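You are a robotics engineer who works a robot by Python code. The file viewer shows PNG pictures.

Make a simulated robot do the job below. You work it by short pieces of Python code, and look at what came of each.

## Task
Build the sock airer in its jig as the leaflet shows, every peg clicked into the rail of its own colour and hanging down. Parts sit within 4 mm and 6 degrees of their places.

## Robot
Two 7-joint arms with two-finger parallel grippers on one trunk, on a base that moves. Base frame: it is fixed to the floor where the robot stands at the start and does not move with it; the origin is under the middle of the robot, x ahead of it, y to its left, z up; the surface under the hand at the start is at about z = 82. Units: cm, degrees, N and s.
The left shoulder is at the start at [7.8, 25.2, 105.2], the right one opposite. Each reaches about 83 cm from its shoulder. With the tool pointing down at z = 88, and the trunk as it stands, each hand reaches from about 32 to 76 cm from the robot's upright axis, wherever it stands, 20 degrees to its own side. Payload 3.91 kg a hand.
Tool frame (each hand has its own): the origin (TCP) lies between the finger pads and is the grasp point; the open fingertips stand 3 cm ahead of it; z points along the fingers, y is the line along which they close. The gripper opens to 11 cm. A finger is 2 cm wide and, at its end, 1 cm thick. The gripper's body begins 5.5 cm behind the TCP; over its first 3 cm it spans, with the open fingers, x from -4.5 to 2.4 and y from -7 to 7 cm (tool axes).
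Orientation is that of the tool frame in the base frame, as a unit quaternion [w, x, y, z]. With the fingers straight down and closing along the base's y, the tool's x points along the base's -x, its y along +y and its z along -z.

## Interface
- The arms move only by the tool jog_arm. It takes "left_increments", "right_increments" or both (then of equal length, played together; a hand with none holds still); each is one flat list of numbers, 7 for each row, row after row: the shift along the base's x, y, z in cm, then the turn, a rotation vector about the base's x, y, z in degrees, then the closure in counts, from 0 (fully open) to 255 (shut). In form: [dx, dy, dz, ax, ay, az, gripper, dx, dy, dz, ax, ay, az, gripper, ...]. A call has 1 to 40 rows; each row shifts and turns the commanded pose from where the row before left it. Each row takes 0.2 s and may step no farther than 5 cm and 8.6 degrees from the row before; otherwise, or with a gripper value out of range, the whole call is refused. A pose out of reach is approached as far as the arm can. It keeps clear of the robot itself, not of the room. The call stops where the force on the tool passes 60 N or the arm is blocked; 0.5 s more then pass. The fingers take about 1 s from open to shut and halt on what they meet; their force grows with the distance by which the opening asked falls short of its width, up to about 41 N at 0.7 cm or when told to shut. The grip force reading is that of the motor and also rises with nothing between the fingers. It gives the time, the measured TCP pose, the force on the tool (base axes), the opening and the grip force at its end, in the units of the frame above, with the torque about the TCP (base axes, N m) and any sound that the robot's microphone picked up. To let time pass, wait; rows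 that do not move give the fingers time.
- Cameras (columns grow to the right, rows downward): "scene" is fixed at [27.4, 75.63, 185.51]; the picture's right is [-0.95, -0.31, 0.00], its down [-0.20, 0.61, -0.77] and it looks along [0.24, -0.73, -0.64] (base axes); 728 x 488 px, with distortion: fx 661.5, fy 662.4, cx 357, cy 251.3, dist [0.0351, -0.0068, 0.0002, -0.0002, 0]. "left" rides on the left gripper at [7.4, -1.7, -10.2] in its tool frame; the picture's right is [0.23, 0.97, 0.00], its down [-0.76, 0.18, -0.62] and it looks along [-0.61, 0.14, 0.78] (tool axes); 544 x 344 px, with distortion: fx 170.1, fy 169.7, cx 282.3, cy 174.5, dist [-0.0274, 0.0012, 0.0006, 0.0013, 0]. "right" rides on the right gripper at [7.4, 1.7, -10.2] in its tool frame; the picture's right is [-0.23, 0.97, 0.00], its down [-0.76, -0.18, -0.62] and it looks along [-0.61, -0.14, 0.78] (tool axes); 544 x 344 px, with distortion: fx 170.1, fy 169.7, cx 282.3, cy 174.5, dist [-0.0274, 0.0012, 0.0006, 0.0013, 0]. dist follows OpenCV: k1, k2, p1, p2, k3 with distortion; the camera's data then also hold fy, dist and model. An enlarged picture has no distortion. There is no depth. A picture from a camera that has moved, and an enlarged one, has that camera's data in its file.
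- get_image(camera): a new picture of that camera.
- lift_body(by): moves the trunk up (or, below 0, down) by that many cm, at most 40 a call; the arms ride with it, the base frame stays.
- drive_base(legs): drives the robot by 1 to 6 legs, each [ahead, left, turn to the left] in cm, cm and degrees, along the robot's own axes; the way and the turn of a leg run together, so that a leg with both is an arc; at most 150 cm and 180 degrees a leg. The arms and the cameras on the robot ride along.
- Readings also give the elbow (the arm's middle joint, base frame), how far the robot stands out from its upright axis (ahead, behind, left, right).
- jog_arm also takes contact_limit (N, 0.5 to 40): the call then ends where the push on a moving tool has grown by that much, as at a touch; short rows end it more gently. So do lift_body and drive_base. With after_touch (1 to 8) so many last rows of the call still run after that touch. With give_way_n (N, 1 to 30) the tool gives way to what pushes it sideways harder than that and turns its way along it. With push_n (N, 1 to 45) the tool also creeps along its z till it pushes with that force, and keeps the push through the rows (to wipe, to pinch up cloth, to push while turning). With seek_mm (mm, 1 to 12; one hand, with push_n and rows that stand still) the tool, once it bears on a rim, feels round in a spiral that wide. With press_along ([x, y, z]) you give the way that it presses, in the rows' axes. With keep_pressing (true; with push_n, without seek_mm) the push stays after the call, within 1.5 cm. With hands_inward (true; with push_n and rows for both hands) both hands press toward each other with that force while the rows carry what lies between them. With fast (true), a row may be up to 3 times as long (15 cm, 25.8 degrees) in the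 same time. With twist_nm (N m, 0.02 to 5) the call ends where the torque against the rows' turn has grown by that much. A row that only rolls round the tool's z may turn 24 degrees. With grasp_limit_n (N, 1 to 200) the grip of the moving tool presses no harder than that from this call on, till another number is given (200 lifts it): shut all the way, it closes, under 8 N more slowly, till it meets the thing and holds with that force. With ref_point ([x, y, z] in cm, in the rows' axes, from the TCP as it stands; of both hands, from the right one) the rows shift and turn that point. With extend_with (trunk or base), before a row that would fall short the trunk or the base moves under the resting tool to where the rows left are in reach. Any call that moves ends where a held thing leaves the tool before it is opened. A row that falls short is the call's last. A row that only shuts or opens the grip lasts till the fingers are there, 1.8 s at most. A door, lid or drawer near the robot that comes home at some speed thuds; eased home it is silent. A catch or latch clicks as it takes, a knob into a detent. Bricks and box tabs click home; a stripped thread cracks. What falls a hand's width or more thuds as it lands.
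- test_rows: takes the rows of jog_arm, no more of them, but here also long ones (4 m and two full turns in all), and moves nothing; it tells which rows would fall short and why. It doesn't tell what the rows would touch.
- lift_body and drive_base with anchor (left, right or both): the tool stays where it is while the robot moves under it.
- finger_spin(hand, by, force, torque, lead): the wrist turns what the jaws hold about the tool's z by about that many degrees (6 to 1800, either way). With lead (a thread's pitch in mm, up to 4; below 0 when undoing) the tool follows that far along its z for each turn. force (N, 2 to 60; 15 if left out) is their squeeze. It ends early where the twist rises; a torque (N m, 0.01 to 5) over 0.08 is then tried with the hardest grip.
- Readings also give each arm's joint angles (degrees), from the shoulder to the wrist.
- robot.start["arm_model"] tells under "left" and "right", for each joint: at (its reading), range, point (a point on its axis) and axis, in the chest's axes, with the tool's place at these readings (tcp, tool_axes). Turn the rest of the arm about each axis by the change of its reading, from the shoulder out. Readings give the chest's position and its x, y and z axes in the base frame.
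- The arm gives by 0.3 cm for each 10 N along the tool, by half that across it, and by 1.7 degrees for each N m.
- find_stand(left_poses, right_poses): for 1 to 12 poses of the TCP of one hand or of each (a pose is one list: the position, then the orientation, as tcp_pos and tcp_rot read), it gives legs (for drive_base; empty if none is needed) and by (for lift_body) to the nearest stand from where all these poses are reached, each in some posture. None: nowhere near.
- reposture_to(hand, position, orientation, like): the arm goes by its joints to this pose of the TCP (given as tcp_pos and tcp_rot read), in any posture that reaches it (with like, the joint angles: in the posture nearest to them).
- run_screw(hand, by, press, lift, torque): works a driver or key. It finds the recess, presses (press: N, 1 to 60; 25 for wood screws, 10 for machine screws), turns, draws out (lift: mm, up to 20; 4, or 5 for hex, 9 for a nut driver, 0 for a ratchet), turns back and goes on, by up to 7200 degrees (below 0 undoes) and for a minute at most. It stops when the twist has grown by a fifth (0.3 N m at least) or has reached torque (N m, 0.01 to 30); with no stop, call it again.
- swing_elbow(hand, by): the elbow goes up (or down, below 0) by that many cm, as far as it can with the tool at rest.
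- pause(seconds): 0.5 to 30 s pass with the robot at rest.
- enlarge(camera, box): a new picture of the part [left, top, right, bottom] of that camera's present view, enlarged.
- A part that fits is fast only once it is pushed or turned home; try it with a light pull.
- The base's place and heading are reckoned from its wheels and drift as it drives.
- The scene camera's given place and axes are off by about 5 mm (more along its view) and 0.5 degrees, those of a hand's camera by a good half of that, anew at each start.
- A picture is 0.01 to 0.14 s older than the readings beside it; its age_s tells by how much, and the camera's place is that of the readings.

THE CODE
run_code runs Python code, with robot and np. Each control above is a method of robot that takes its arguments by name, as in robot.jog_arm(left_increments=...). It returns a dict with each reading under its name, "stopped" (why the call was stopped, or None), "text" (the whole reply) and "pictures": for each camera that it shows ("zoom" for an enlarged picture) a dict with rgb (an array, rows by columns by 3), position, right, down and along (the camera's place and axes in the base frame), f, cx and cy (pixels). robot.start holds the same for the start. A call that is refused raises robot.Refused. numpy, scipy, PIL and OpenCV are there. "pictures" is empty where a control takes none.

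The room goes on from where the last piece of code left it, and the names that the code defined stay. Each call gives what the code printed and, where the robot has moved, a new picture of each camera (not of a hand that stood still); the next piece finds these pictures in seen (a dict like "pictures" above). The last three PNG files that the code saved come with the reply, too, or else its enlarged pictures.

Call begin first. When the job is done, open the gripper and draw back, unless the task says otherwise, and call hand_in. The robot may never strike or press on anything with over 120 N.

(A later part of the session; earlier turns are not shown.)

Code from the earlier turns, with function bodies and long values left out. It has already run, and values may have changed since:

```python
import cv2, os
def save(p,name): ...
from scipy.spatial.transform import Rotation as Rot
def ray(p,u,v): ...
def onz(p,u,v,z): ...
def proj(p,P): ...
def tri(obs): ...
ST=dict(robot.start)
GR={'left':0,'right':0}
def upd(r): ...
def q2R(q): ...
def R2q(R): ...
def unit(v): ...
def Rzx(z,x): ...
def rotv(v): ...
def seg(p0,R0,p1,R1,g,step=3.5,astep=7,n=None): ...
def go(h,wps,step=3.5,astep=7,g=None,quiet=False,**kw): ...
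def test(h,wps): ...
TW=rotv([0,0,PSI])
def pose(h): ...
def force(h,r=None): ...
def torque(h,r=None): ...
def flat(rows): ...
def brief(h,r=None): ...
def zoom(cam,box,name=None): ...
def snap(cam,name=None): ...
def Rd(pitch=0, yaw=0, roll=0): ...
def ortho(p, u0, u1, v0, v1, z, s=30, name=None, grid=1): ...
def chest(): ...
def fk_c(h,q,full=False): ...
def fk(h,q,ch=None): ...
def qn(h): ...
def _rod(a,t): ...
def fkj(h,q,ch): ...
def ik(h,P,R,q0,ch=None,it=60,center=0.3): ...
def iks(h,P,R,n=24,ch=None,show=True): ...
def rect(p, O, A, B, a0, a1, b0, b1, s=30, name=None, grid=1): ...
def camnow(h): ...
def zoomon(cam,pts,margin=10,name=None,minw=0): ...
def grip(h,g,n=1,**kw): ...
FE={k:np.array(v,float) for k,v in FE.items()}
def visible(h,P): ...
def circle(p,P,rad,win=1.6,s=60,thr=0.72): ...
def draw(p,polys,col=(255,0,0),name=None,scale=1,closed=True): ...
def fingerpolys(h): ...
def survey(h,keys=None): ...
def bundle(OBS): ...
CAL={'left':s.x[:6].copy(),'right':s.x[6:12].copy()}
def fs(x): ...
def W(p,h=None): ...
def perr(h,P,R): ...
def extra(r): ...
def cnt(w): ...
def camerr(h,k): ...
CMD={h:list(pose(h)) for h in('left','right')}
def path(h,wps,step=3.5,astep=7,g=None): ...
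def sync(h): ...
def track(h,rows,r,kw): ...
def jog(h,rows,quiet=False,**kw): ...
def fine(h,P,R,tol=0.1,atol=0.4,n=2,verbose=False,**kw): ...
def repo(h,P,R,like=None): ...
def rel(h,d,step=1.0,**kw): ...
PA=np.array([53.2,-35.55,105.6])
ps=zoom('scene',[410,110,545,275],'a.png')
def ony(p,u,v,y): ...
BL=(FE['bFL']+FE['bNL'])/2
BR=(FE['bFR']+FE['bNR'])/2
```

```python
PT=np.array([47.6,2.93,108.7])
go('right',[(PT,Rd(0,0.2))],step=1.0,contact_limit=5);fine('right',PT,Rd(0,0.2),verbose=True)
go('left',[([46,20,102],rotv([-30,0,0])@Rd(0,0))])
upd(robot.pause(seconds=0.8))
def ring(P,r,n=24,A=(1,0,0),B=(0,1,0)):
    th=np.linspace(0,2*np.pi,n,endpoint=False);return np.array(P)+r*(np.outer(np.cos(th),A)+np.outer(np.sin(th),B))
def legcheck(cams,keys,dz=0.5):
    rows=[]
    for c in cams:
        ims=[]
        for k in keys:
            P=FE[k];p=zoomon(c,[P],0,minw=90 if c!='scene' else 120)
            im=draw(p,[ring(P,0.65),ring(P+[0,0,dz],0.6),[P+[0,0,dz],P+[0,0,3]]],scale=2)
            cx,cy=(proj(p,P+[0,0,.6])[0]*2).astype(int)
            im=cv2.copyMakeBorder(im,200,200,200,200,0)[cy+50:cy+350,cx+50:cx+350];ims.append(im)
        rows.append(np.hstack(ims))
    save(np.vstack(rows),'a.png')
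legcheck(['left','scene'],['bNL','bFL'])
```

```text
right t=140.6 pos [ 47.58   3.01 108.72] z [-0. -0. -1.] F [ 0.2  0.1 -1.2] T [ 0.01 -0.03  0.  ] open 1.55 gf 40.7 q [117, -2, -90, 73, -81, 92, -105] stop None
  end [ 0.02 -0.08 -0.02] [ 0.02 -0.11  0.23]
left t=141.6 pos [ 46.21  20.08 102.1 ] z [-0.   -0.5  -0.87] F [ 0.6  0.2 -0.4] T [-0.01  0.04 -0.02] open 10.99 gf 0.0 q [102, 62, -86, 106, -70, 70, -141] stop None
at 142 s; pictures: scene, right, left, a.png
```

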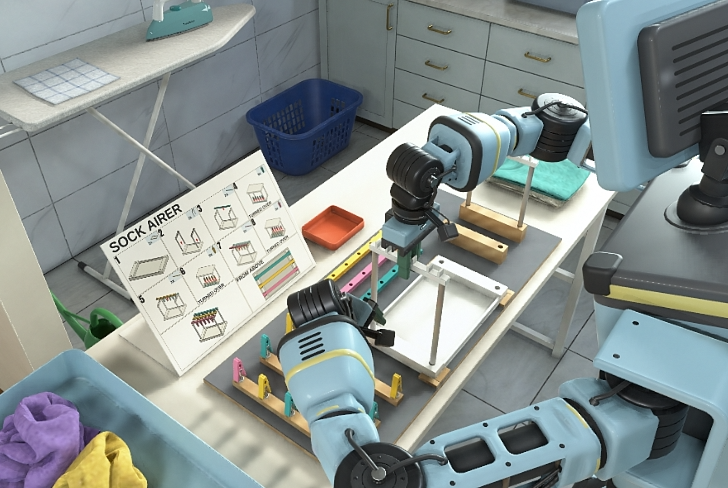

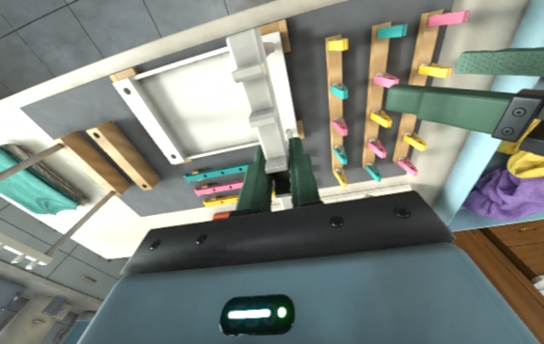

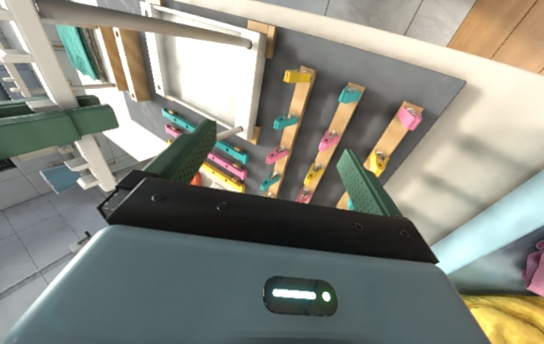

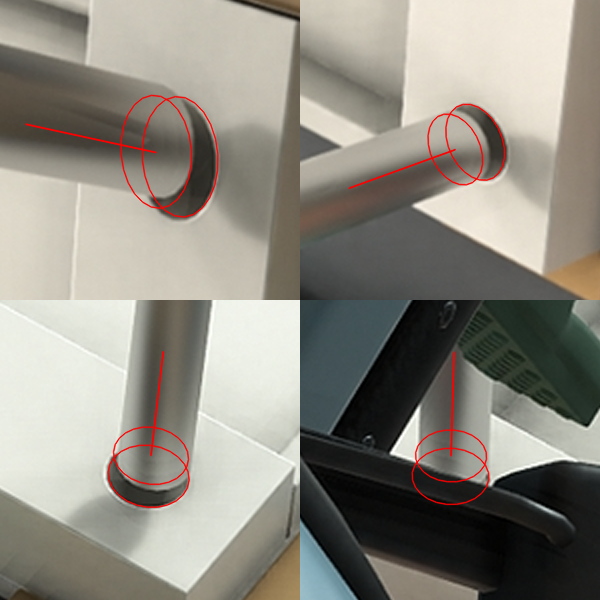

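```python
rel('right',[0.15,0,0]);upd(robot.pause(seconds=0.5))
legcheck(['left'],['bNL','bFL'])
r=rel('right',[0,0,-1.6],step=0.2,contact_limit=5)
```

```text
right t=142.9 pos [ 47.93   3.15 108.71] z [-0.  0. -1.] F [-0.5 -0.9 -1.2] T [-0.05 -0.04 -0.02] open 1.55 gf 40.9 q [117, -2, -90, 72, -81, 92, -105] stop None
right t=145.4 pos [ 47.74   2.98 107.08] z [-0.  0. -1.] F [-0.5 -0.4 -0.9] T [-0.01 -0.   -0.13] open 1.55 gf 41.4 q [116, -2, -91, 73, -82, 91, -105] stop None
at 145 s; pictures: scene, right, a.png
```

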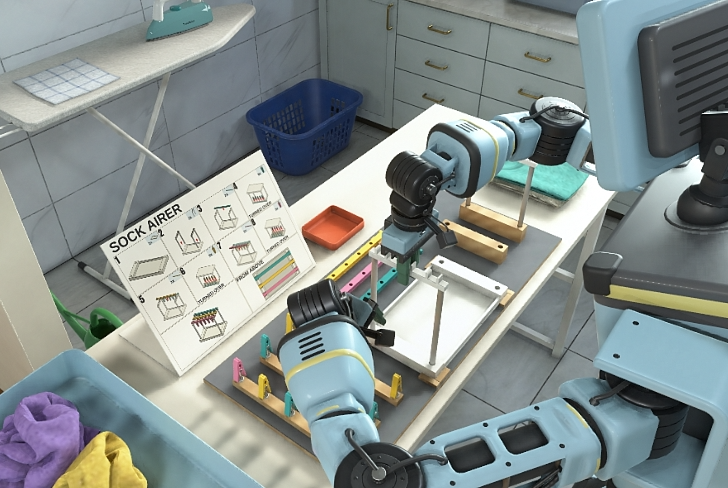

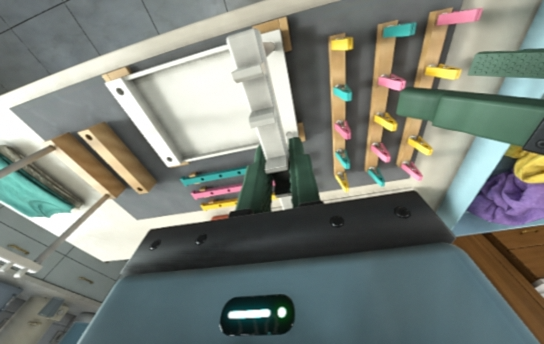

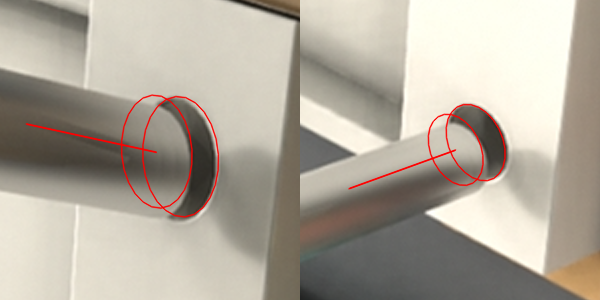

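```python
for i in range(14):
    r=jog('right',[[0,0,-0.15,0,0,0,255],[0,0,0,0,0,0,255],[0,0,0,0,0,0,255]],quiet=True)
    print(pose('right')[0],force('right').round(1),torque('right'))
    if force('right')[2]>24 or r['stopped']: break
```

```text
[ 47.62   3.05 106.83] [-0.2  0.8 -0.2] [-0.08 -0.01 -0.14]
[ 47.73   2.83 106.78] [-0.4 -0.  -0.7] [ 0.04  0.01 -0.13]
[ 47.84   2.91 106.52] [ 0.1 -0.1  0. ] [ 0.02  0.02 -0.13]
[ 47.8    2.88 106.47] [1.  0.8 0.4] [ 0.06 -0.01 -0.12]
   >> heard: snap
[ 47.79   2.91 106.22] [-1.   1.6 -3.1] [ 0.1  -0.08 -0.14]
[ 47.79   2.9  106.22] [1.8 2.7 2.1] [-0.04  0.04 -0.03]
[ 47.79   2.91 106.22] [0.6 0.7 3.6] [-0.    0.16 -0.07]
[ 47.8    2.91 106.22] [-0.4  1.6  6.4] [-0.06  0.05 -0.12]
[ 47.79   2.91 106.22] [ 0.8  0.9 11.4] [-0.13  0.09 -0.12]
[ 47.79   2.91 106.22] [ 0.6  0.2 12.6] [-0.1   0.12 -0.07]
[ 47.79   2.92 106.22] [-0.6 -2.  16.7] [-0.1   0.15 -0.13]
[ 47.79   2.91 106.22] [ 1.1 -0.4 18.2] [-0.15  0.15 -0.07]
[ 47.79   2.91 106.22] [ 1.4  0.  20.1] [-0.15  0.19 -0.06]
[ 47.79   2.91 106.22] [ 0.6 -0.9 22.9] [-0.15  0.19 -0.09]
at 155 s; pictures: scene, right
```

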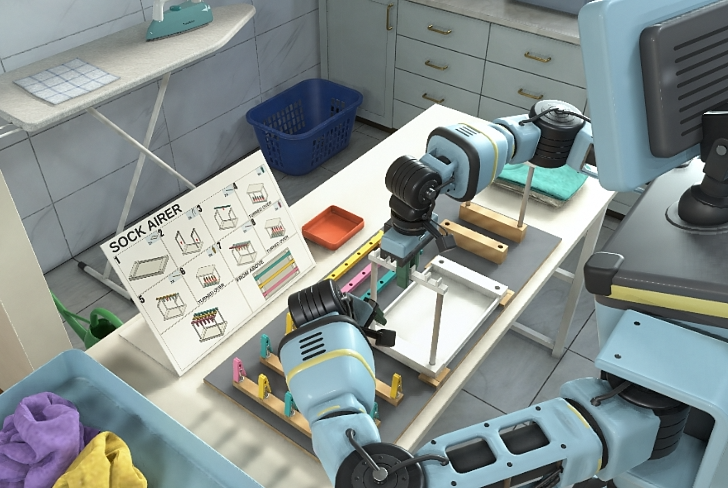

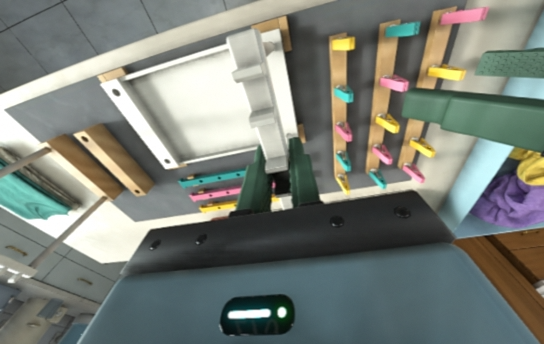

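```python
rel('right',[0,0,1.1],step=0.3)
for i in range(6):
    r=jog('right',[[0,0,0.12,0,0,0,255],[0,0,0,0,0,0,255],[0,0,0,0,0,0,255],[0,0,0,0,0,0,255]],quiet=True)
    print(pose('right')[0],force('right').round(1),torque('right'))
    if force('right')[2]<-7 or pose('right')[0][2]>106.45: break
```

```text
right t=156.3 pos [ 47.79   2.9  106.22] z [-0.    0.01 -1.  ] F [-1.3  1.   0.2] T [-0.01  0.09 -0.12] open 1.55 gf 41.0 q [115, -2, -91, 74, -83, 90, -105] stop None
[ 47.8    2.91 106.22] [-0.4 -0.1 -2.3] [ 0.06  0.02 -0.1 ]
[ 47.8    2.91 106.23] [-0.2 -0.5 -4.3] [ 0.03 -0.01 -0.09]
[ 47.84   2.92 106.39] [-0.3 -0.9 -5.2] [ 0.17 -0.01 -0.14]
[ 47.79   2.88 106.43] [ 0.1 -2.5 -7. ] [ 0.26 -0.06 -0.17]
[ 47.81   2.89 106.54] [ 1.5 -1.7 -6.9] [ 0.25  0.02 -0.11]
at 161 s; pictures: scene
```

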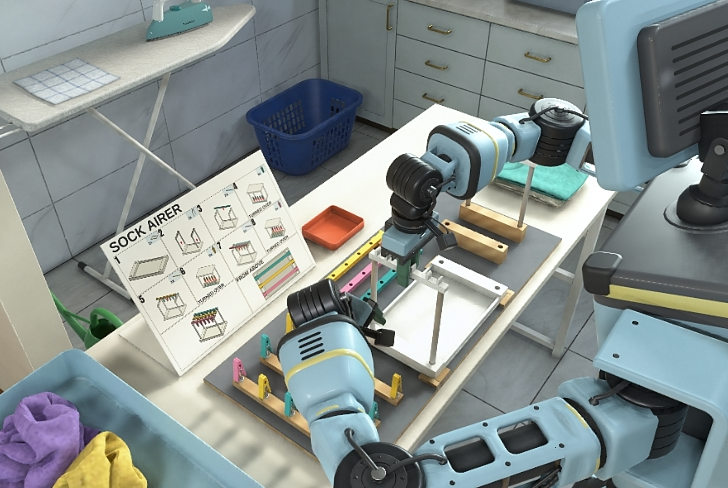

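```python
rel('right',[0,0,-0.65],step=0.15)
upd(robot.pause(seconds=0.5));brief('right')
grip('right',cnt(4.5),n=2)
sync('right')
rel('right',[0,0,7],step=2)
go('left',[([44,28,112],Rd(0,0))])
go('right',[([50,-20,115],Rd(0,0.2)),([53.2,-45.55,112],Rd(0,0.2))])
fine('right',[53.2,-45.55,112],Rd(0,0.2),verbose=True)
pr=zoom('right',[215,20,345,200])
ortho(pr,42,62,-51,-40,105.5,40,'b.png');print(camerr('right','bFR'))
```

```text
right t=161.9 pos [ 47.81   3.1  106.23] z [-0. -0. -1.] F [-1.4  2.8  2. ] T [-0.03 -0.05 -0.09] open 1.55 gf 40.6 q [115, -2, -91, 73, -83, 91, -105] stop None
right t=162.4 pos [ 47.81   3.1  106.23] z [-0. -0. -1.] F [-1.6  2.3  3.1] T [-0.13  0.03 -0.11] open 1.55 gf 41.1 q [115, -2, -91, 73, -83, 91, -105] stop None
right t=163.8 pos [ 47.82   3.09 106.22] z [-0. -0. -1.] F [-0.2 -0.5  0.1] T [-0.    0.04  0.01] open 4.43 gf 0.1 q [115, -2, -91, 73, -83, 91, -105] stop None
right t=165.0 pos [ 47.58   2.84 112.94] z [-0. -0. -1.] F [ 0.7 -0.6 -0.6] T [-0.01 -0.01  0.04] open 4.43 gf 0.0 q [121, -2, -87, 71, -79, 96, -106] stop None
left t=166.4 pos [ 44.08  28.1  112.09] z [-0.  0. -1.] F [0.  0.2 0.7] T [-0.01 -0.   -0.05] open 10.99 gf 0.1 q [119, 62, -85, 109, -81, 102, -132] stop None
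right t=169.9 pos [ 53.24 -45.68 111.79] z [-0.  0. -1.] F [-0.3  0.4 -0.1] T [0.02 0.01 0.  ] open 4.43 gf 0.0 q [118, 56, -87, 82, -86, 102, -155] stop None
  end [-0.14 -0.1  -0.04] [-0.11 -0.02 -0.11]
[-0.18  0.04]
at 171 s; pictures: scene, right, left, b.png
```

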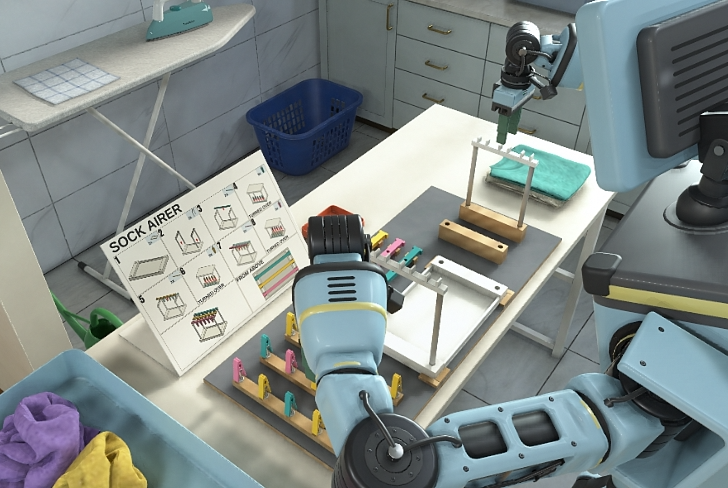

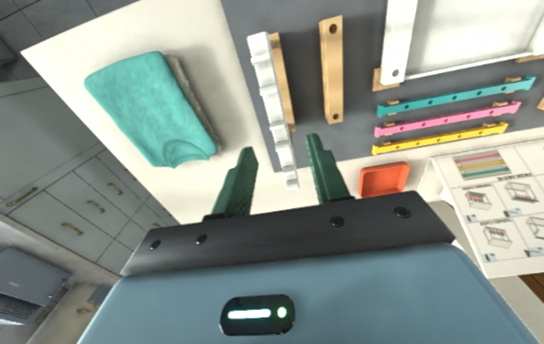

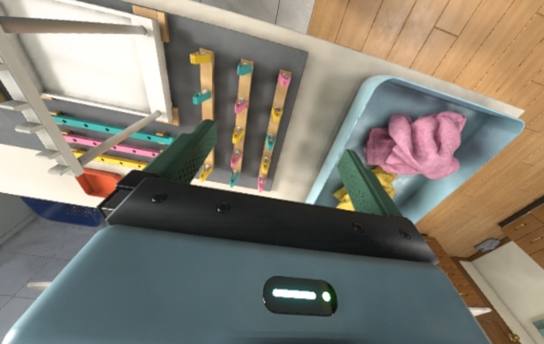

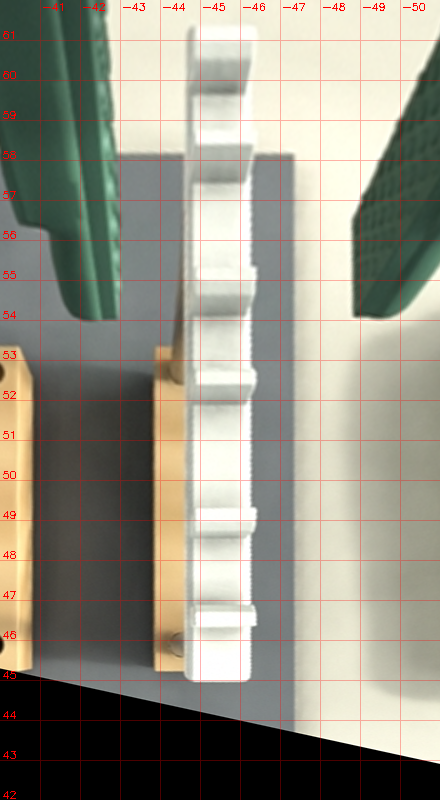

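```python
PB=np.array([53.2,-45.55,105.7])
go('right',[(PB,Rd(0,0.2))],step=1.5,contact_limit=6)
fine('right',PB,Rd(0,0.2),verbose=True)
grip('right',255,n=3);GRASP_B=pose('right')
assert 1.3<ST['right_opening']<1.8
rel('right',[0,0,3],step=0.5,contact_limit=12);assert not ST['stopped']
rel('right',[0,0,4.5],step=0.7,contact_limit=12);assert not ST['stopped']
PT=GRASP_B[0]-np.array([53.17,-45.55,105.73])+np.array([47.78,-24.02,108.7])
go('right',[([PT[0],PT[1],113],Rd(0,0.2))],step=2.5)
go('right',[(PT,Rd(0,0.2))],step=1.0,contact_limit=5);fine('right',PT,Rd(0,0.2),verbose=True)
go('left',[([46,20,116],Rd(0,0)),([46,-2,116],rotv([-25,0,0])@Rd(0,0))])
upd(robot.pause(seconds=0.8))
legcheck(['left','scene'],['bNR','bFR'])
```

```text
right t=173.7 pos [ 53.25 -45.4  105.63] z [-0.  0. -1.] F [ 0.1 -0.6  0.8] T [-0.04 -0.03  0.02] open 4.43 gf 0.1 q [114, 58, -91, 84, -87, 94, -154] stop None
  end [ 0.03 -0.05  0.03] [-0.11 -0.02 -0.11]
right t=175.4 pos [ 53.17 -45.5  105.67] z [ 0.  0. -1.] F [0.1 0.1 0.2] T [-0.03 -0.03 -0.01] open 1.53 gf 40.5 q [114, 58, -91, 84, -87, 94, -153] stop None
right t=177.0 pos [ 53.14 -45.49 108.65] z [ 0.01  0.   -1.  ] F [-0.5  0.3 -1.3] T [-0.04  0.06  0.03] open 1.53 gf 40.9 q [117, 58, -90, 84, -86, 97, -153] stop None
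right t=179.2 pos [ 53.13 -45.68 113.1 ] z [ 0.  0. -1.] F [ 0.6  0.6 -1. ] T [ 0.02 -0.02  0.01] open 1.53 gf 41.4 q [121, 56, -88, 81, -85, 103, -154] stop None
right t=181.6 pos [ 47.48 -23.95 112.9 ] z [ 0.  0. -1.] F [-0.3 -0.5 -1.4] T [-0.02  0.03  0.  ] open 1.53 gf 40.8 q [120, 41, -86, 102, -79, 99, -118] stop None
right t=183.8 pos [ 47.83 -24.05 108.51] z [ 0.  0. -1.] F [-0.3 -0.5 -1. ] T [-0.03 -0.02 -0.02] open 1.53 gf 41.0 q [115, 41, -88, 103, -83, 96, -118] stop None
  end [-0.01 -0.05 -0.12] [ 0.    0.   -0.11]
left t=187.4 pos [ 46.17  -1.98 115.52] z [ 0.   -0.42 -0.91] F [-0.4  0.4 -0.4] T [-0.    0.01 -0.04] open 10.99 gf 0.0 q [116, 28, -79, 99, -73, 79, -107] stop None
at 188 s; pictures: scene, right, left, a.png
```

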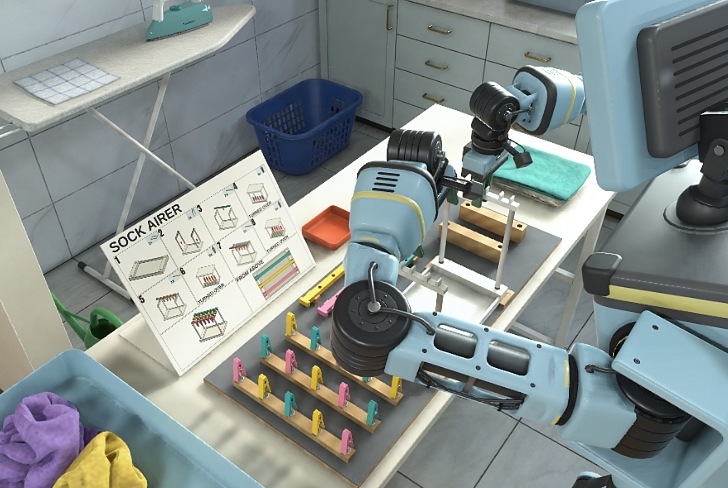

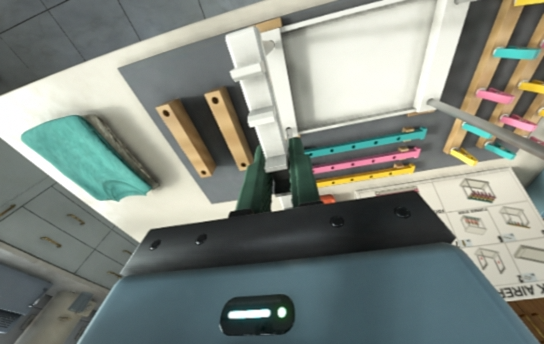

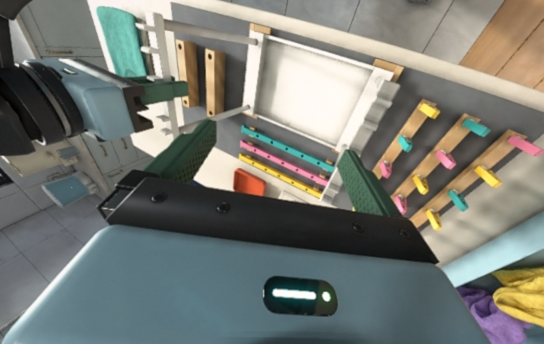

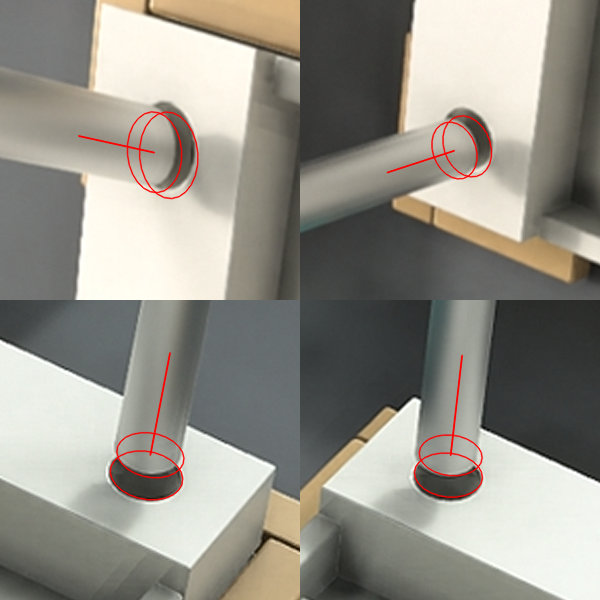

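```python
r=rel('right',[0,0,-1.8],step=0.2,contact_limit=5)
if not r['stopped']:
  for i in range(10):
    r=jog('right',[[0,0,-0.15,0,0,0,255],[0,0,0,0,0,0,255],[0,0,0,0,0,0,255]],quiet=True)
    print(pose('right')[0],force('right').round(1),torque('right'))
    if force('right')[2]>8 or r['stopped']: break
```

```text
right t=190.3 pos [ 47.75 -24.03 107.01] z [ 0. -0. -1.] F [-0.1  0.3 -1.3] T [-0.06  0.01 -0.02] open 1.53 gf 40.8 q [115, 42, -90, 104, -84, 94, -118] stop None
[ 47.73 -24.03 106.78] [ 0.7 -0.2 -1.7] [-0.03  0.01 -0.01]
[ 47.84 -23.98 106.55] [-0.2 -0.4 -1.6] [0.01 0.04 0.04]
[ 47.82 -24.03 106.54] [-0.9  0.8 -2.7] [ 0.19  0.13 -0.06]
   >> heard: snap
[ 47.9  -23.98 106.28] [-0.4 -2.  -1.8] [0.28 0.06 0.04]
[ 47.9  -23.98 106.28] [ 0.5 -0.6  0.3] [0.17 0.15 0.02]
[ 47.9  -23.98 106.28] [-1.7 -3.3  4.8] [ 0.1   0.19 -0.01]
[ 47.9  -23.98 106.28] [-2.9 -2.2  8.9] [ 0.11  0.18 -0.01]
at 195 s; pictures: scene, right
```

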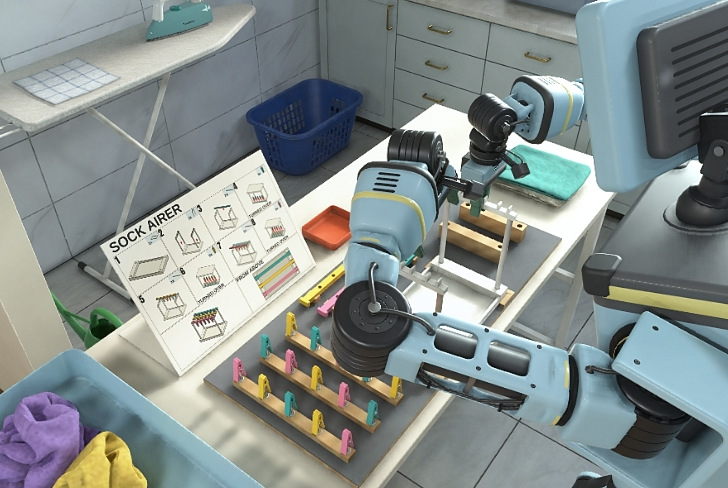

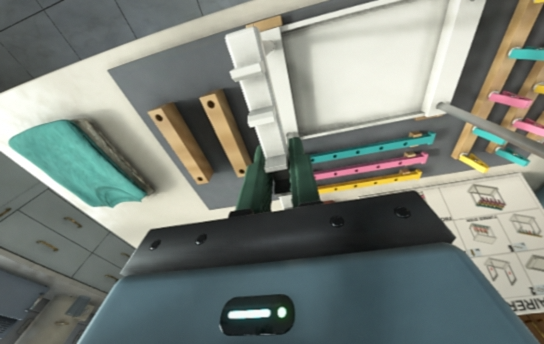

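```python
rel('right',[0,0,0.35],step=0.2)
grip('right',cnt(4.5),n=2);sync('right')
rel('right',[0,0,7],step=2)
go('left',[([49,3,113],Rd(0,0))],g=cnt(6))
upd(robot.pause(seconds=0.8))
ims=[]
for h,v in(('left',3),('right',-24)):
    p=zoomon(h,[[39,v,106],[57,v,106]],6)
    ims.append(ortho(p,38,58,v-3,v+3,106.0,45))
save(np.hstack(ims),'a.png')
ps=zoom('scene',[430,185,530,235]);rect(ps,[0,-23.3,0],[1,0,0],[0,0,1],38,58,102,109,45,'b.png');
```

```text
right t=196.0 pos [ 47.9  -23.98 106.28] z [ 0. -0. -1.] F [ 0.2 -1.3 -0.7] T [ 0.08  0.03 -0.02] open 1.53 gf 41.0 q [115, 42, -90, 104, -85, 93, -118] stop None
right t=197.0 pos [ 47.93 -24.01 106.4 ] z [ 0. -0. -1.] F [ 0.1 -0.4  1.4] T [ 0.01 -0.02  0.02] open 4.45 gf 0.0 q [115, 42, -90, 104, -85, 93, -118] stop None
right t=198.2 pos [ 47.8  -23.83 113.26] z [ 0. -0. -1.] F [-0.3 -0.5  0. ] T [-0.    0.01 -0.02] open 4.45 gf 0.0 q [120, 40, -86, 101, -79, 100, -118] stop None
left t=199.5 pos [ 48.76   3.09 112.89] z [ 0.   -0.01 -1.  ] F [-0.6 -0.3 -0.5] T [ 0.01 -0.04  0.02] open 5.97 gf 0.0 q [122, 23, -89, 91, -77, 96, -111] stop None
at 200 s; pictures: scene, right, left, a.png, b.png
```

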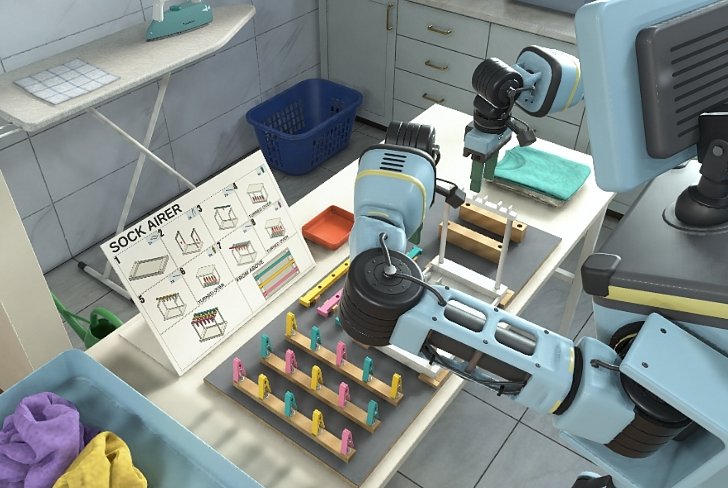

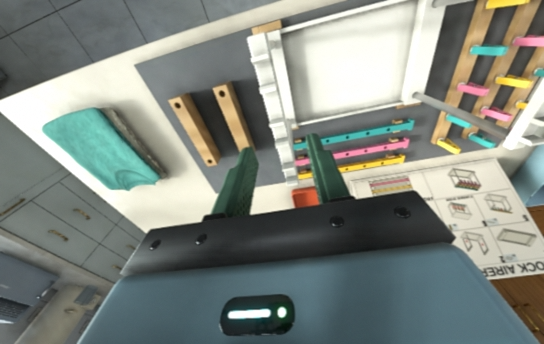

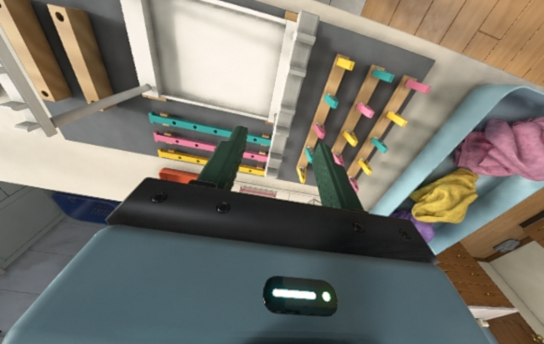

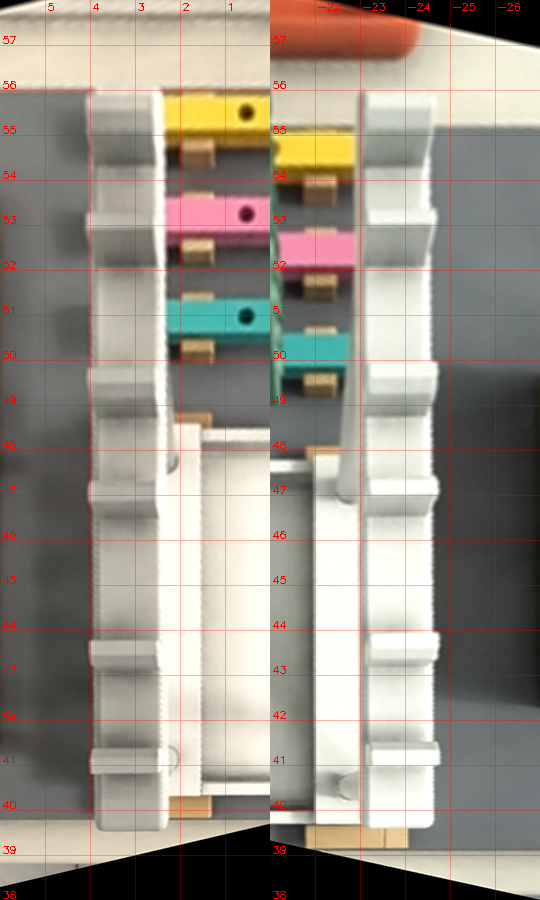

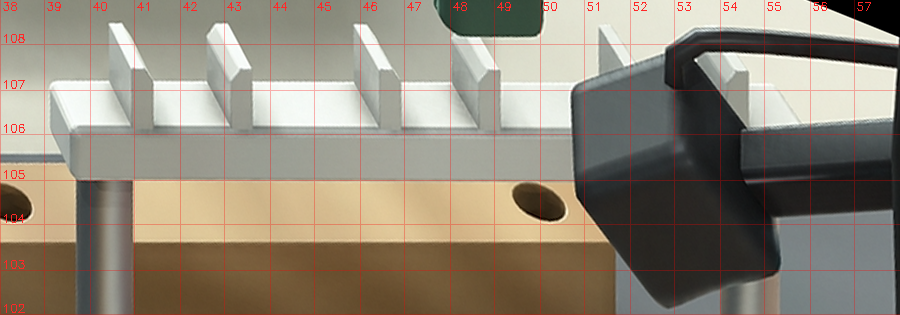

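```python
go('right',[([45,-40,116],Rd(0,0))])
go('left',[([46,20,114],Rd(0,0)),([52,20.5,100],Rd(0,0))],g=0)
upd(robot.pause(seconds=0.8))
pt=zoom('left',[215,0,395,200]);ortho(pt,40,74,9,32,90,25,'a.png');
test('left',[([36,21,95],Rd(50,0))])
go('left',[([36,21,95],Rd(50,0))],contact_limit=8)
upd(robot.pause(seconds=0.8))
pf=zoomon('left',[[42,20.5,87]],0,minw=110,name='b.png')
```

```text
right t=201.8 pos [ 44.85 -39.91 116.02] z [ 0.  0. -1.] F [-0.2 -0.5  0.2] T [-0.01  0.02 -0.01] open 4.45 gf 0.0 q [125, 62, -85, 104, -78, 106, -136] stop None
left t=204.3 pos [51.88 20.48 99.58] z [-0. -0. -1.] F [ 0.3 -0.7 -0.2] T [ 0.03  0.01 -0.02] open 10.98 gf 0.1 q [109, 44, -95, 94, -90, 86, -131] stop None
left hand would fall short: row 1 (row 1: joint 4 at its end (1 is at the shoulder); short by 3.7 cm and 11.0 degrees; the last pose is in reach with the trunk moved by 5.0 cm; with extend_with the robot looks for a place from which the rows are in reach)
   >> left hand out of reach, approached as far as the arm can: row 7 (row 7: joint 4 at its end (1 is at the shoulder); short by 1.6 cm and 5.0 degrees)
left t=210.5 pos [39.72 20.66 96.32] z [ 0.63 -0.   -0.78] F [ 0.8  0.9 -0.3] T [-0.01 -0.03 -0.02] open 10.98 gf 0.0 q [98, 66, -103, 144, -150, 76, -92] stop None
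at 211 s; pictures: scene, right, left, a.png, b.png
```

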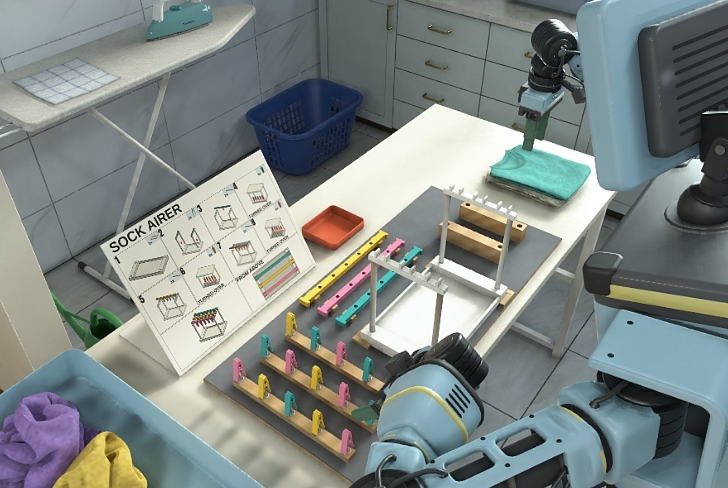

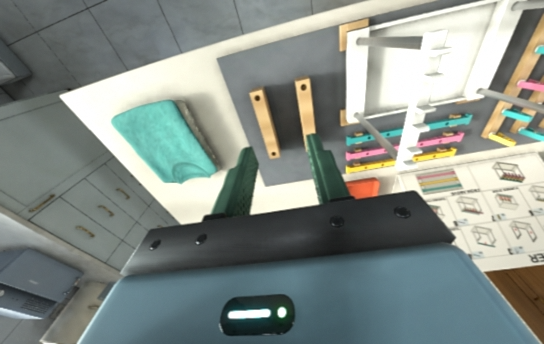

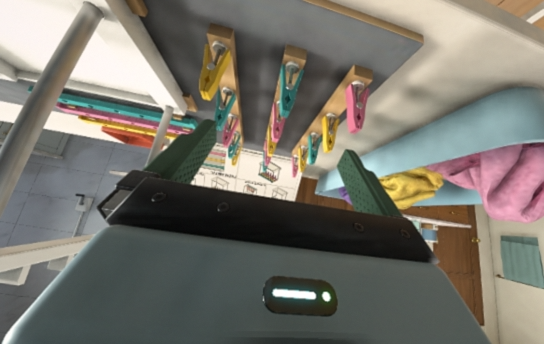

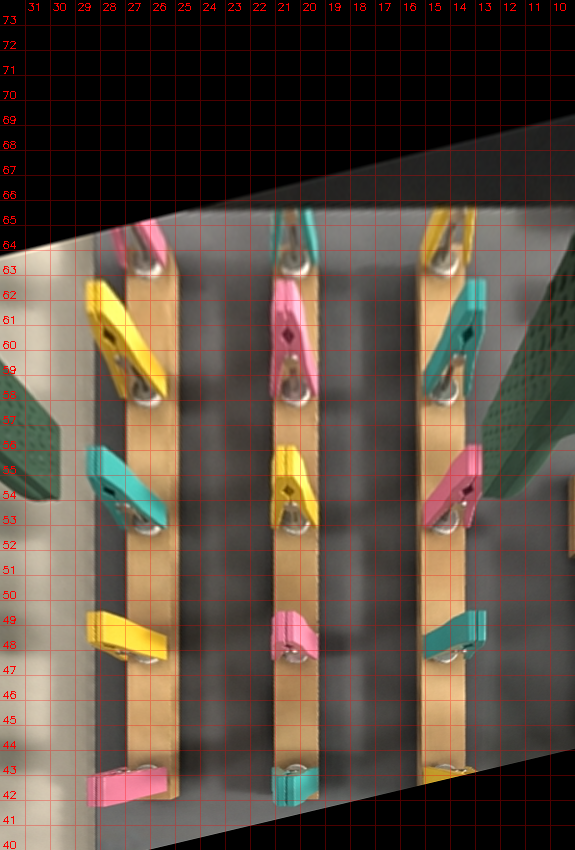

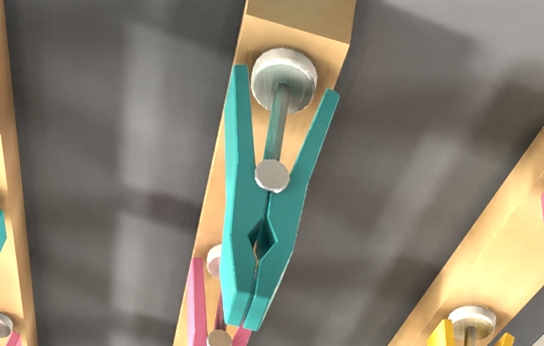

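```python
px=proj(pt,[42.95,20.85,90])[0]; 
px0=proj(pt,[41.78,20.85,90])[0]
X,e=tri([(pt,*px0),(pf,240,325)]);print(X,e)
ps=zoomon('scene',[[55.6,28,87]],0,minw=120)
a=rect(pf,[X[0],20.6,0],[0,-1,0],[0,0,1],-2.5,2.5,82.5,91.5,80,grid=0.5)
save(a,'a.png')
```

```text
[41.94 20.56 90.98] [0.19, 0.19]
at 211 s; pictures: a.png
```

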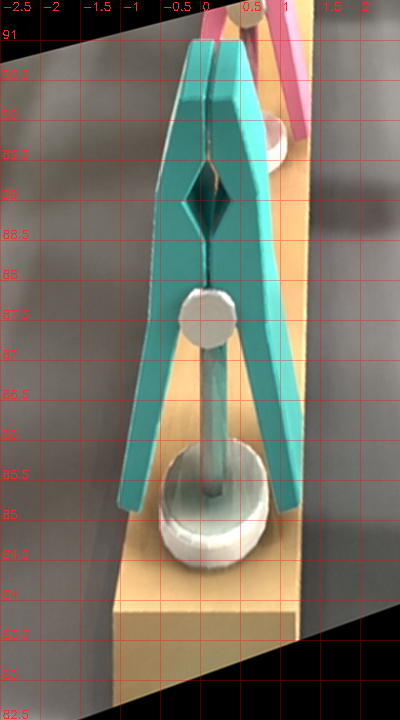

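```python
print(tri([(pt,*px0),(pf,*proj(pf,[41.94,20.52,90.27])[0])]),tri([(pt,*px),(pf,*proj(pf,[41.94,20.42,91.0])[0])]))
ps=zoom('scene',[225,305,410,462]);
save(ortho(ps,40,72,9,32,90.5,25),'a.png')
ps2=zoom('scene',[225,325,305,400],'b.png')
```

```text
(array([41.84, 20.66, 90.35]), [0.15, 0.15]) (array([42.99, 20.67, 90.36]), [0.14, 0.14])
at 211 s; pictures: a.png, b.png
```

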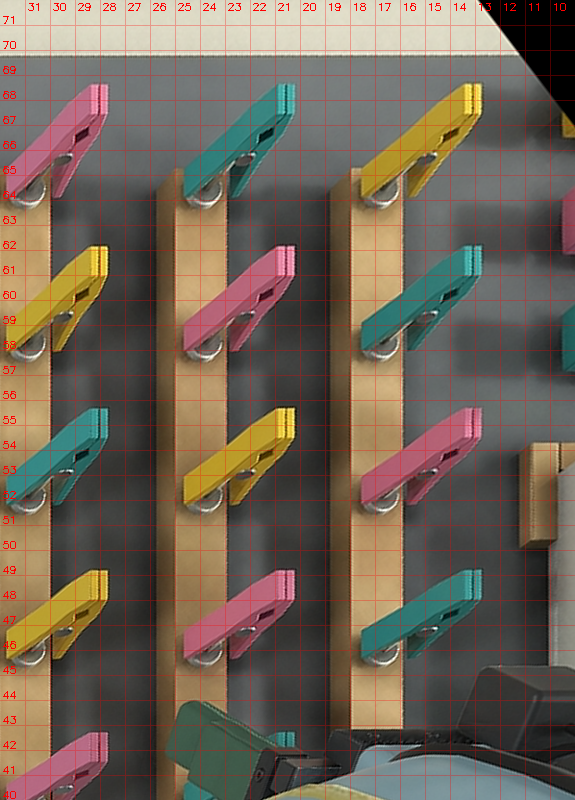

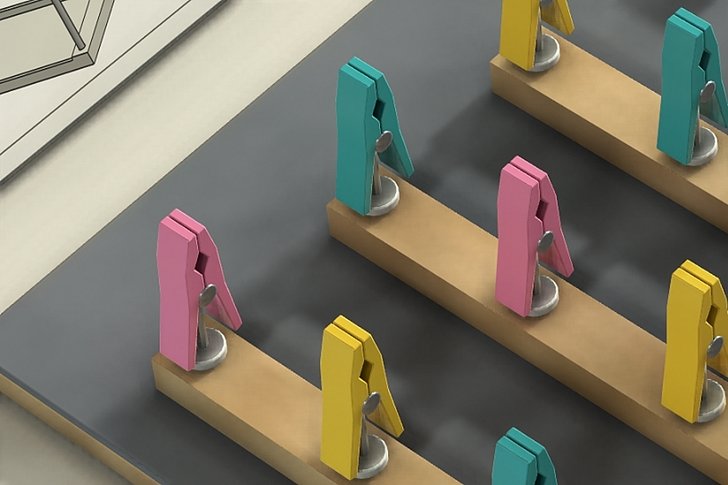

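```python
go('left',[([46,22,104],Rd(10,0))])
def P7(P,R): return [float(x) for x in TW@np.array(P,float)]+R2q(TW@R)
def stand(L=None,Rr=None):
    kw={}
    if L: kw['left_poses']=[P7(*a) for a in L]
    if Rr: kw['right_poses']=[P7(*a) for a in Rr]
    r=robot.find_stand(**kw);print('   ',r['text'].replace('\n',' | '))
def Rh(up=True,pitch=0,yaw=0):
    # tool level along +u; camera up or down; pitch>0 points upward
    return rotv([0,0,yaw])@rotv([0,-pitch,0])@Rzx([1,0,0],[0,0,1 if up else -1])
for up in(True,False):
    for u in(52.5,45.3,40):
        print('left up',up,u);stand([([u,v,z],Rh(up)) for v in(-0.9,-10.5,-20.1) for z in(99,102.3)])
        print('right');stand(None,[([u,v,z],Rh(up)) for v in(-0.9,-10.5,-20.1) for z in(99,102.3)])
    print('station');stand([([40.5,20.5,88.6],Rh(up))])
for u in(62.2,67.2,72.2):
    print('rail',u);stand(None,[([u,-18,86.3],rotv([35,0,0])@Rd(0,-90))])
    stand([([u,-3,86.3],rotv([-35,0,0])@Rd(0,90))])
print('far pegs');stand([([67.5,v,90],Rd(25,0)) for v in(13,28)])
```

```text
left t=212.8 pos [ 45.96  22.08 104.09] z [ 0.17  0.   -0.99] F [ 0.2 -0.5 -0.4] T [ 0.02  0.01 -0.04] open 10.98 gf 0.0 q [116, 57, -95, 117, -94, 84, -121] stop None
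left up True 52.5
    legs: [] | by: -10.0
right
    legs: [] | by: 0.0
left up True 45.3
    legs: [] | by: 0.0
right
    legs: [] | by: 0.0
left up True 40
    legs: [] | by: 0.0
right
    legs: [] | by: 0.0
station
    legs: [] | by: 0.0
left up False 52.5
    legs: [[0.0, 0.0, -15.0]] | by: 0.0
right
    legs: [] | by: 0.0
left up False 45.3
    legs: [[0.0, 0.0, -15.0]] | by: 0.0
right
    legs: [] | by: 0.0
left up False 40
    legs: [[0.0, -7.5, 0.0]] | by: 0.0
right
    legs: [] | by: 0.0
station
    legs: [] | by: 0.0
rail 62.2
    legs: [[7.5, 0.0, 0.0]] | by: -10.0
    legs: [[7.5, 0.0, 0.0]] | by: -10.0
rail 67.2
    legs: [[15.0, 0.0, 0.0]] | by: 0.0
    legs: [[15.0, 0.0, 0.0]] | by: -10.0
rail 72.2
    legs: [[15.0, 0.0, 0.0]] | by: -10.0
    legs: [[15.0, -7.5, 0.0]] | by: -10.0
far pegs
    legs: [[7.5, 0.0, 0.0]] | by: 0.0
at 213 s; pictures: scene, left
```

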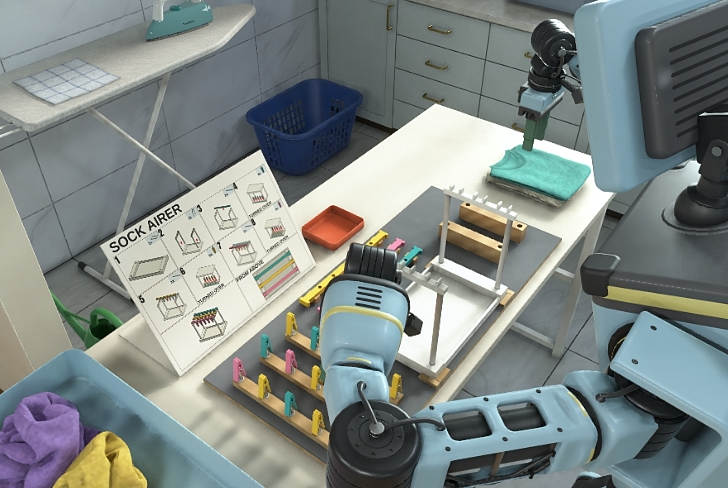

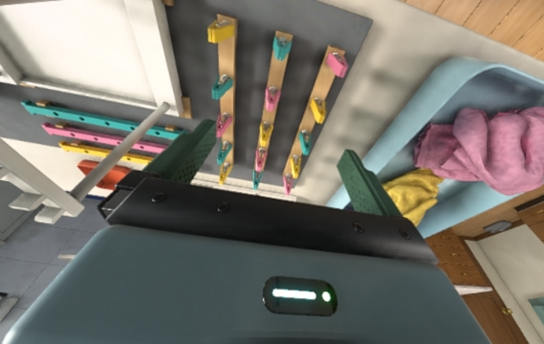

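```python
go('left',[([44,24,114],Rd(10,0))])
Rb=Rzx([-0.25,0.35,-0.9],[0.3,-1,0])
test('right',[([32,-38,112],Rzx([-0.25,0.35,-0.9],[-0.5,-1,0]))])
go('right',[([32,-38,112],Rzx([-0.25,0.35,-0.9],[-0.5,-1,0]))])
pb=snap('right')
pz=zoom('right',[150,0,544,200],'a.png')
print(ST['stands out'])
```

```text
left t=213.9 pos [ 43.83  24.34 113.74] z [ 0.18  0.   -0.98] F [-0.3 -0.6 -0.1] T [ 0.02 -0.03  0.  ] open 10.98 gf 0.1 q [125, 61, -89, 117, -84, 95, -124] stop None
right hand would fall short: row 1 (row 1: joint 6, 7 at its end (1 is at the shoulder); short by 3.1 cm and 15.0 degrees; another posture of the arm reaches the last pose; with extend_with the robot looks for a place from which the rows are in reach)
   >> right hand out of reach, approached as far as the arm can: row 8 (row 8: joint 6, 7 at its end (1 is at the shoulder); short by 0.3 cm and 2.0 degrees)
right t=216.6 pos [ 34.65 -38.5  112.68] z [-0.16  0.31 -0.94] F [ 0.3  0.8 -0.2] T [-0.02 -0.02  0.01] open 4.45 gf 0.0 q [70, 67, -24, 119, -67, 115, -172] stop None
[47.4, 28.0, 59.5, 63.3]
at 217 s; pictures: scene, right, left, a.png
```

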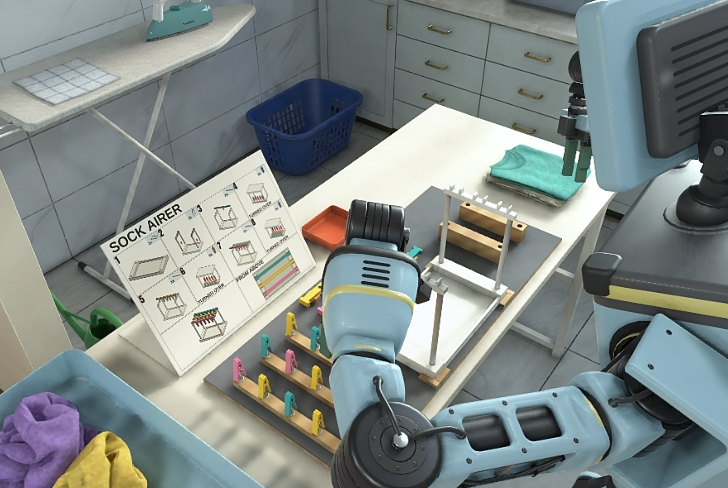

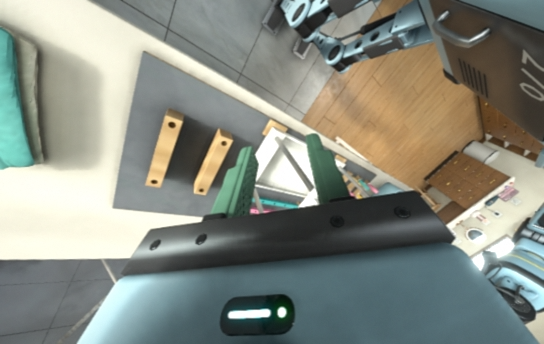

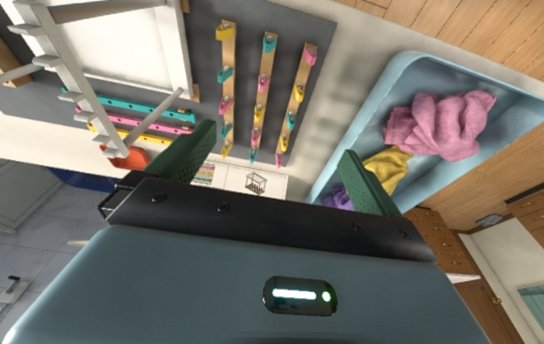

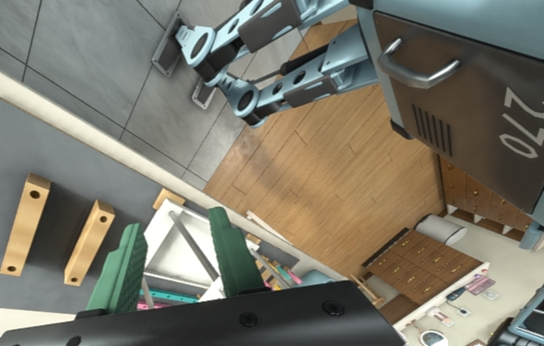

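```python
TW0=TW.copy();OFF=np.zeros(3)
def b2w(p): return TW.T@np.array(p,float)+OFF
def w2b(p): return TW@(np.array(p,float)-OFF)
def pose(h): return b2w(ST[h+'_tcp_pos']),TW.T@q2R(ST[h+'_tcp_rot'])
def chest(): return b2w(ST['chest position']), Rot.from_matrix(TW.T@np.array(ST['chest axes'],float).T).as_matrix()
def P7(P,R): return [float(x) for x in w2b(P)]+R2q(TW@R)
def brief(h,r=None):
    r=r or ST
    R=TW.T@q2R(r[h+'_tcp_rot'])
    print(h[0].upper(),'t=%.0f'%r['time'],b2w(r[h+'_tcp_pos']),'z',R[:,2],'F',force(h,r).round(1),'T',torque(h,r),'open',r[h+'_opening'],'gf',r[h+'_grip_force'],'q',np.round(r[h+'_joint angles']).astype(int).tolist(),r.get('stopped') or '')
def repo(h,P,R,like=None):
    a=P7(P,R);kw=dict(hand=h,position=a[:3],orientation=a[3:])
    if like is not None: kw['like']=[float(x) for x in like]
    r=upd(robot.reposture_to(**kw));extra(r);brief(h,r);sync(h);return r
def W(p,h=None):
    q=dict(p)
    if h in('left','right'):
        q['position']=b2w(p['position'])
        for k in('right','down','along'): q[k]=TW.T@np.array(p[k],float)
        t,R=pose(h);q['hand']=h;q['tp'],q['tR']=t,R;c=CAL[h];q['raw']={k:q[k] for k in('position','right','down','along')}
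        q['position']=q['position']+R@c[:3];M=R@rotv(c[3:])@R.T
        for k in('right','down','along'): q[k]=M@q[k]
    else:
        c=CAL['scene'];q['position']=TW0.T@np.array(p['position'],float)+c[:3]
        for k in('right','down','along'): q[k]=rotv(c[3:])@TW0.T@np.array(p[k],float)
    return q
class Stop(Exception): pass
def check(h,rows):
    rr=rows
    while len(rr)>40:
        o=[]
        for i in range(0,len(rr),2):
            a=rr[i];b=rr[i+1] if i+1<len(rr) else [0]*7
            o.append(list(np.array(a[:3])+b[:3])+list(np.degrees(Rot.from_matrix(rotv(b[3:6])@rotv(a[3:6])).as_rotvec()))+[a[6]])
        rr=o
    t=robot.test_rows(**{h+'_increments':flat(rr)})['text']
    return None if t.startswith('every row is in reach') else t
def go(h,wps,step=3.5,astep=7,g=None,quiet=False,chk=True,**kw):
    rows=path(h,wps,step,astep,g)
    if chk:
        t=check(h,rows)
        if t: raise Stop(t)
    return jog(h,rows,quiet,**kw)
def rel(h,d,step=1.0,**kw): return go(h,[(CMD[h][0]+np.array(d,float),None)],step=step,chk=False,**kw)
RAD=lambda k:0.655 if k[0] in'bh' else 0.43
def meas(h,k,P=None,rad=None,win=1.8):
    P=FE[k] if P is None else np.array(P,float);rad=rad or RAD(k)
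    p=zoomon(h,[P],0,minw=90 if h!='scene' else 120);X,r,res,con=circle(p,P,rad,win=win)
    return X if (res<0.03 and abs(r/rad-1)<0.15 and con>0.25) else None
HH={'hAN':[46.05,-35.5,87.1],'hAF':[60.45,-35.5,87.1],'hBN':[46.05,-45.5,87.1],'hBF':[60.45,-45.5,87.1]}
acc={k:[] for k in HH}
go('right',[([48,-40,112],Rd(0,0))],g=0,quiet=True)
for P,R in [([54,-40,104],Rd(0,0)),([50,-42,100],Rd(20,0)),([53,-44,104],Rd(0,-60))]:
    go('right',[(P,R)],quiet=True);upd(robot.pause(seconds=0.6))
    for k in HH:
        if visible('right',HH[k]):
            X=meas('right',k,HH[k]);print(k,X)
            if X is not None: acc[k].append(X)
for k in HH:
    X=meas('scene',k,HH[k]);print('scene',k,X)
save(snap('right'),'a.png')
```

```text
hAN [ 46.   -35.52  87.1 ]
hAF [ 60.44 -35.53  87.1 ]
hBN [ 45.99 -45.57  87.1 ]
hBF [ 60.42 -45.56  87.1 ]
hAN [ 45.99 -35.51  87.1 ]
hAF [ 60.36 -35.55  87.1 ]
hBN [ 45.98 -45.54  87.1 ]
hBF [ 60.37 -45.54  87.1 ]
hAN [ 45.99 -35.5   87.1 ]
hAF [ 60.41 -35.48  87.1 ]
hBN [ 45.99 -45.49  87.1 ]
hBF [ 60.39 -45.48  87.1 ]
scene hAN None
scene hAF None
scene hBN [ 46.07 -45.51  87.1 ]
scene hBF [ 60.47 -45.53  87.1 ]
at 225 s; pictures: scene, right, a.png
```

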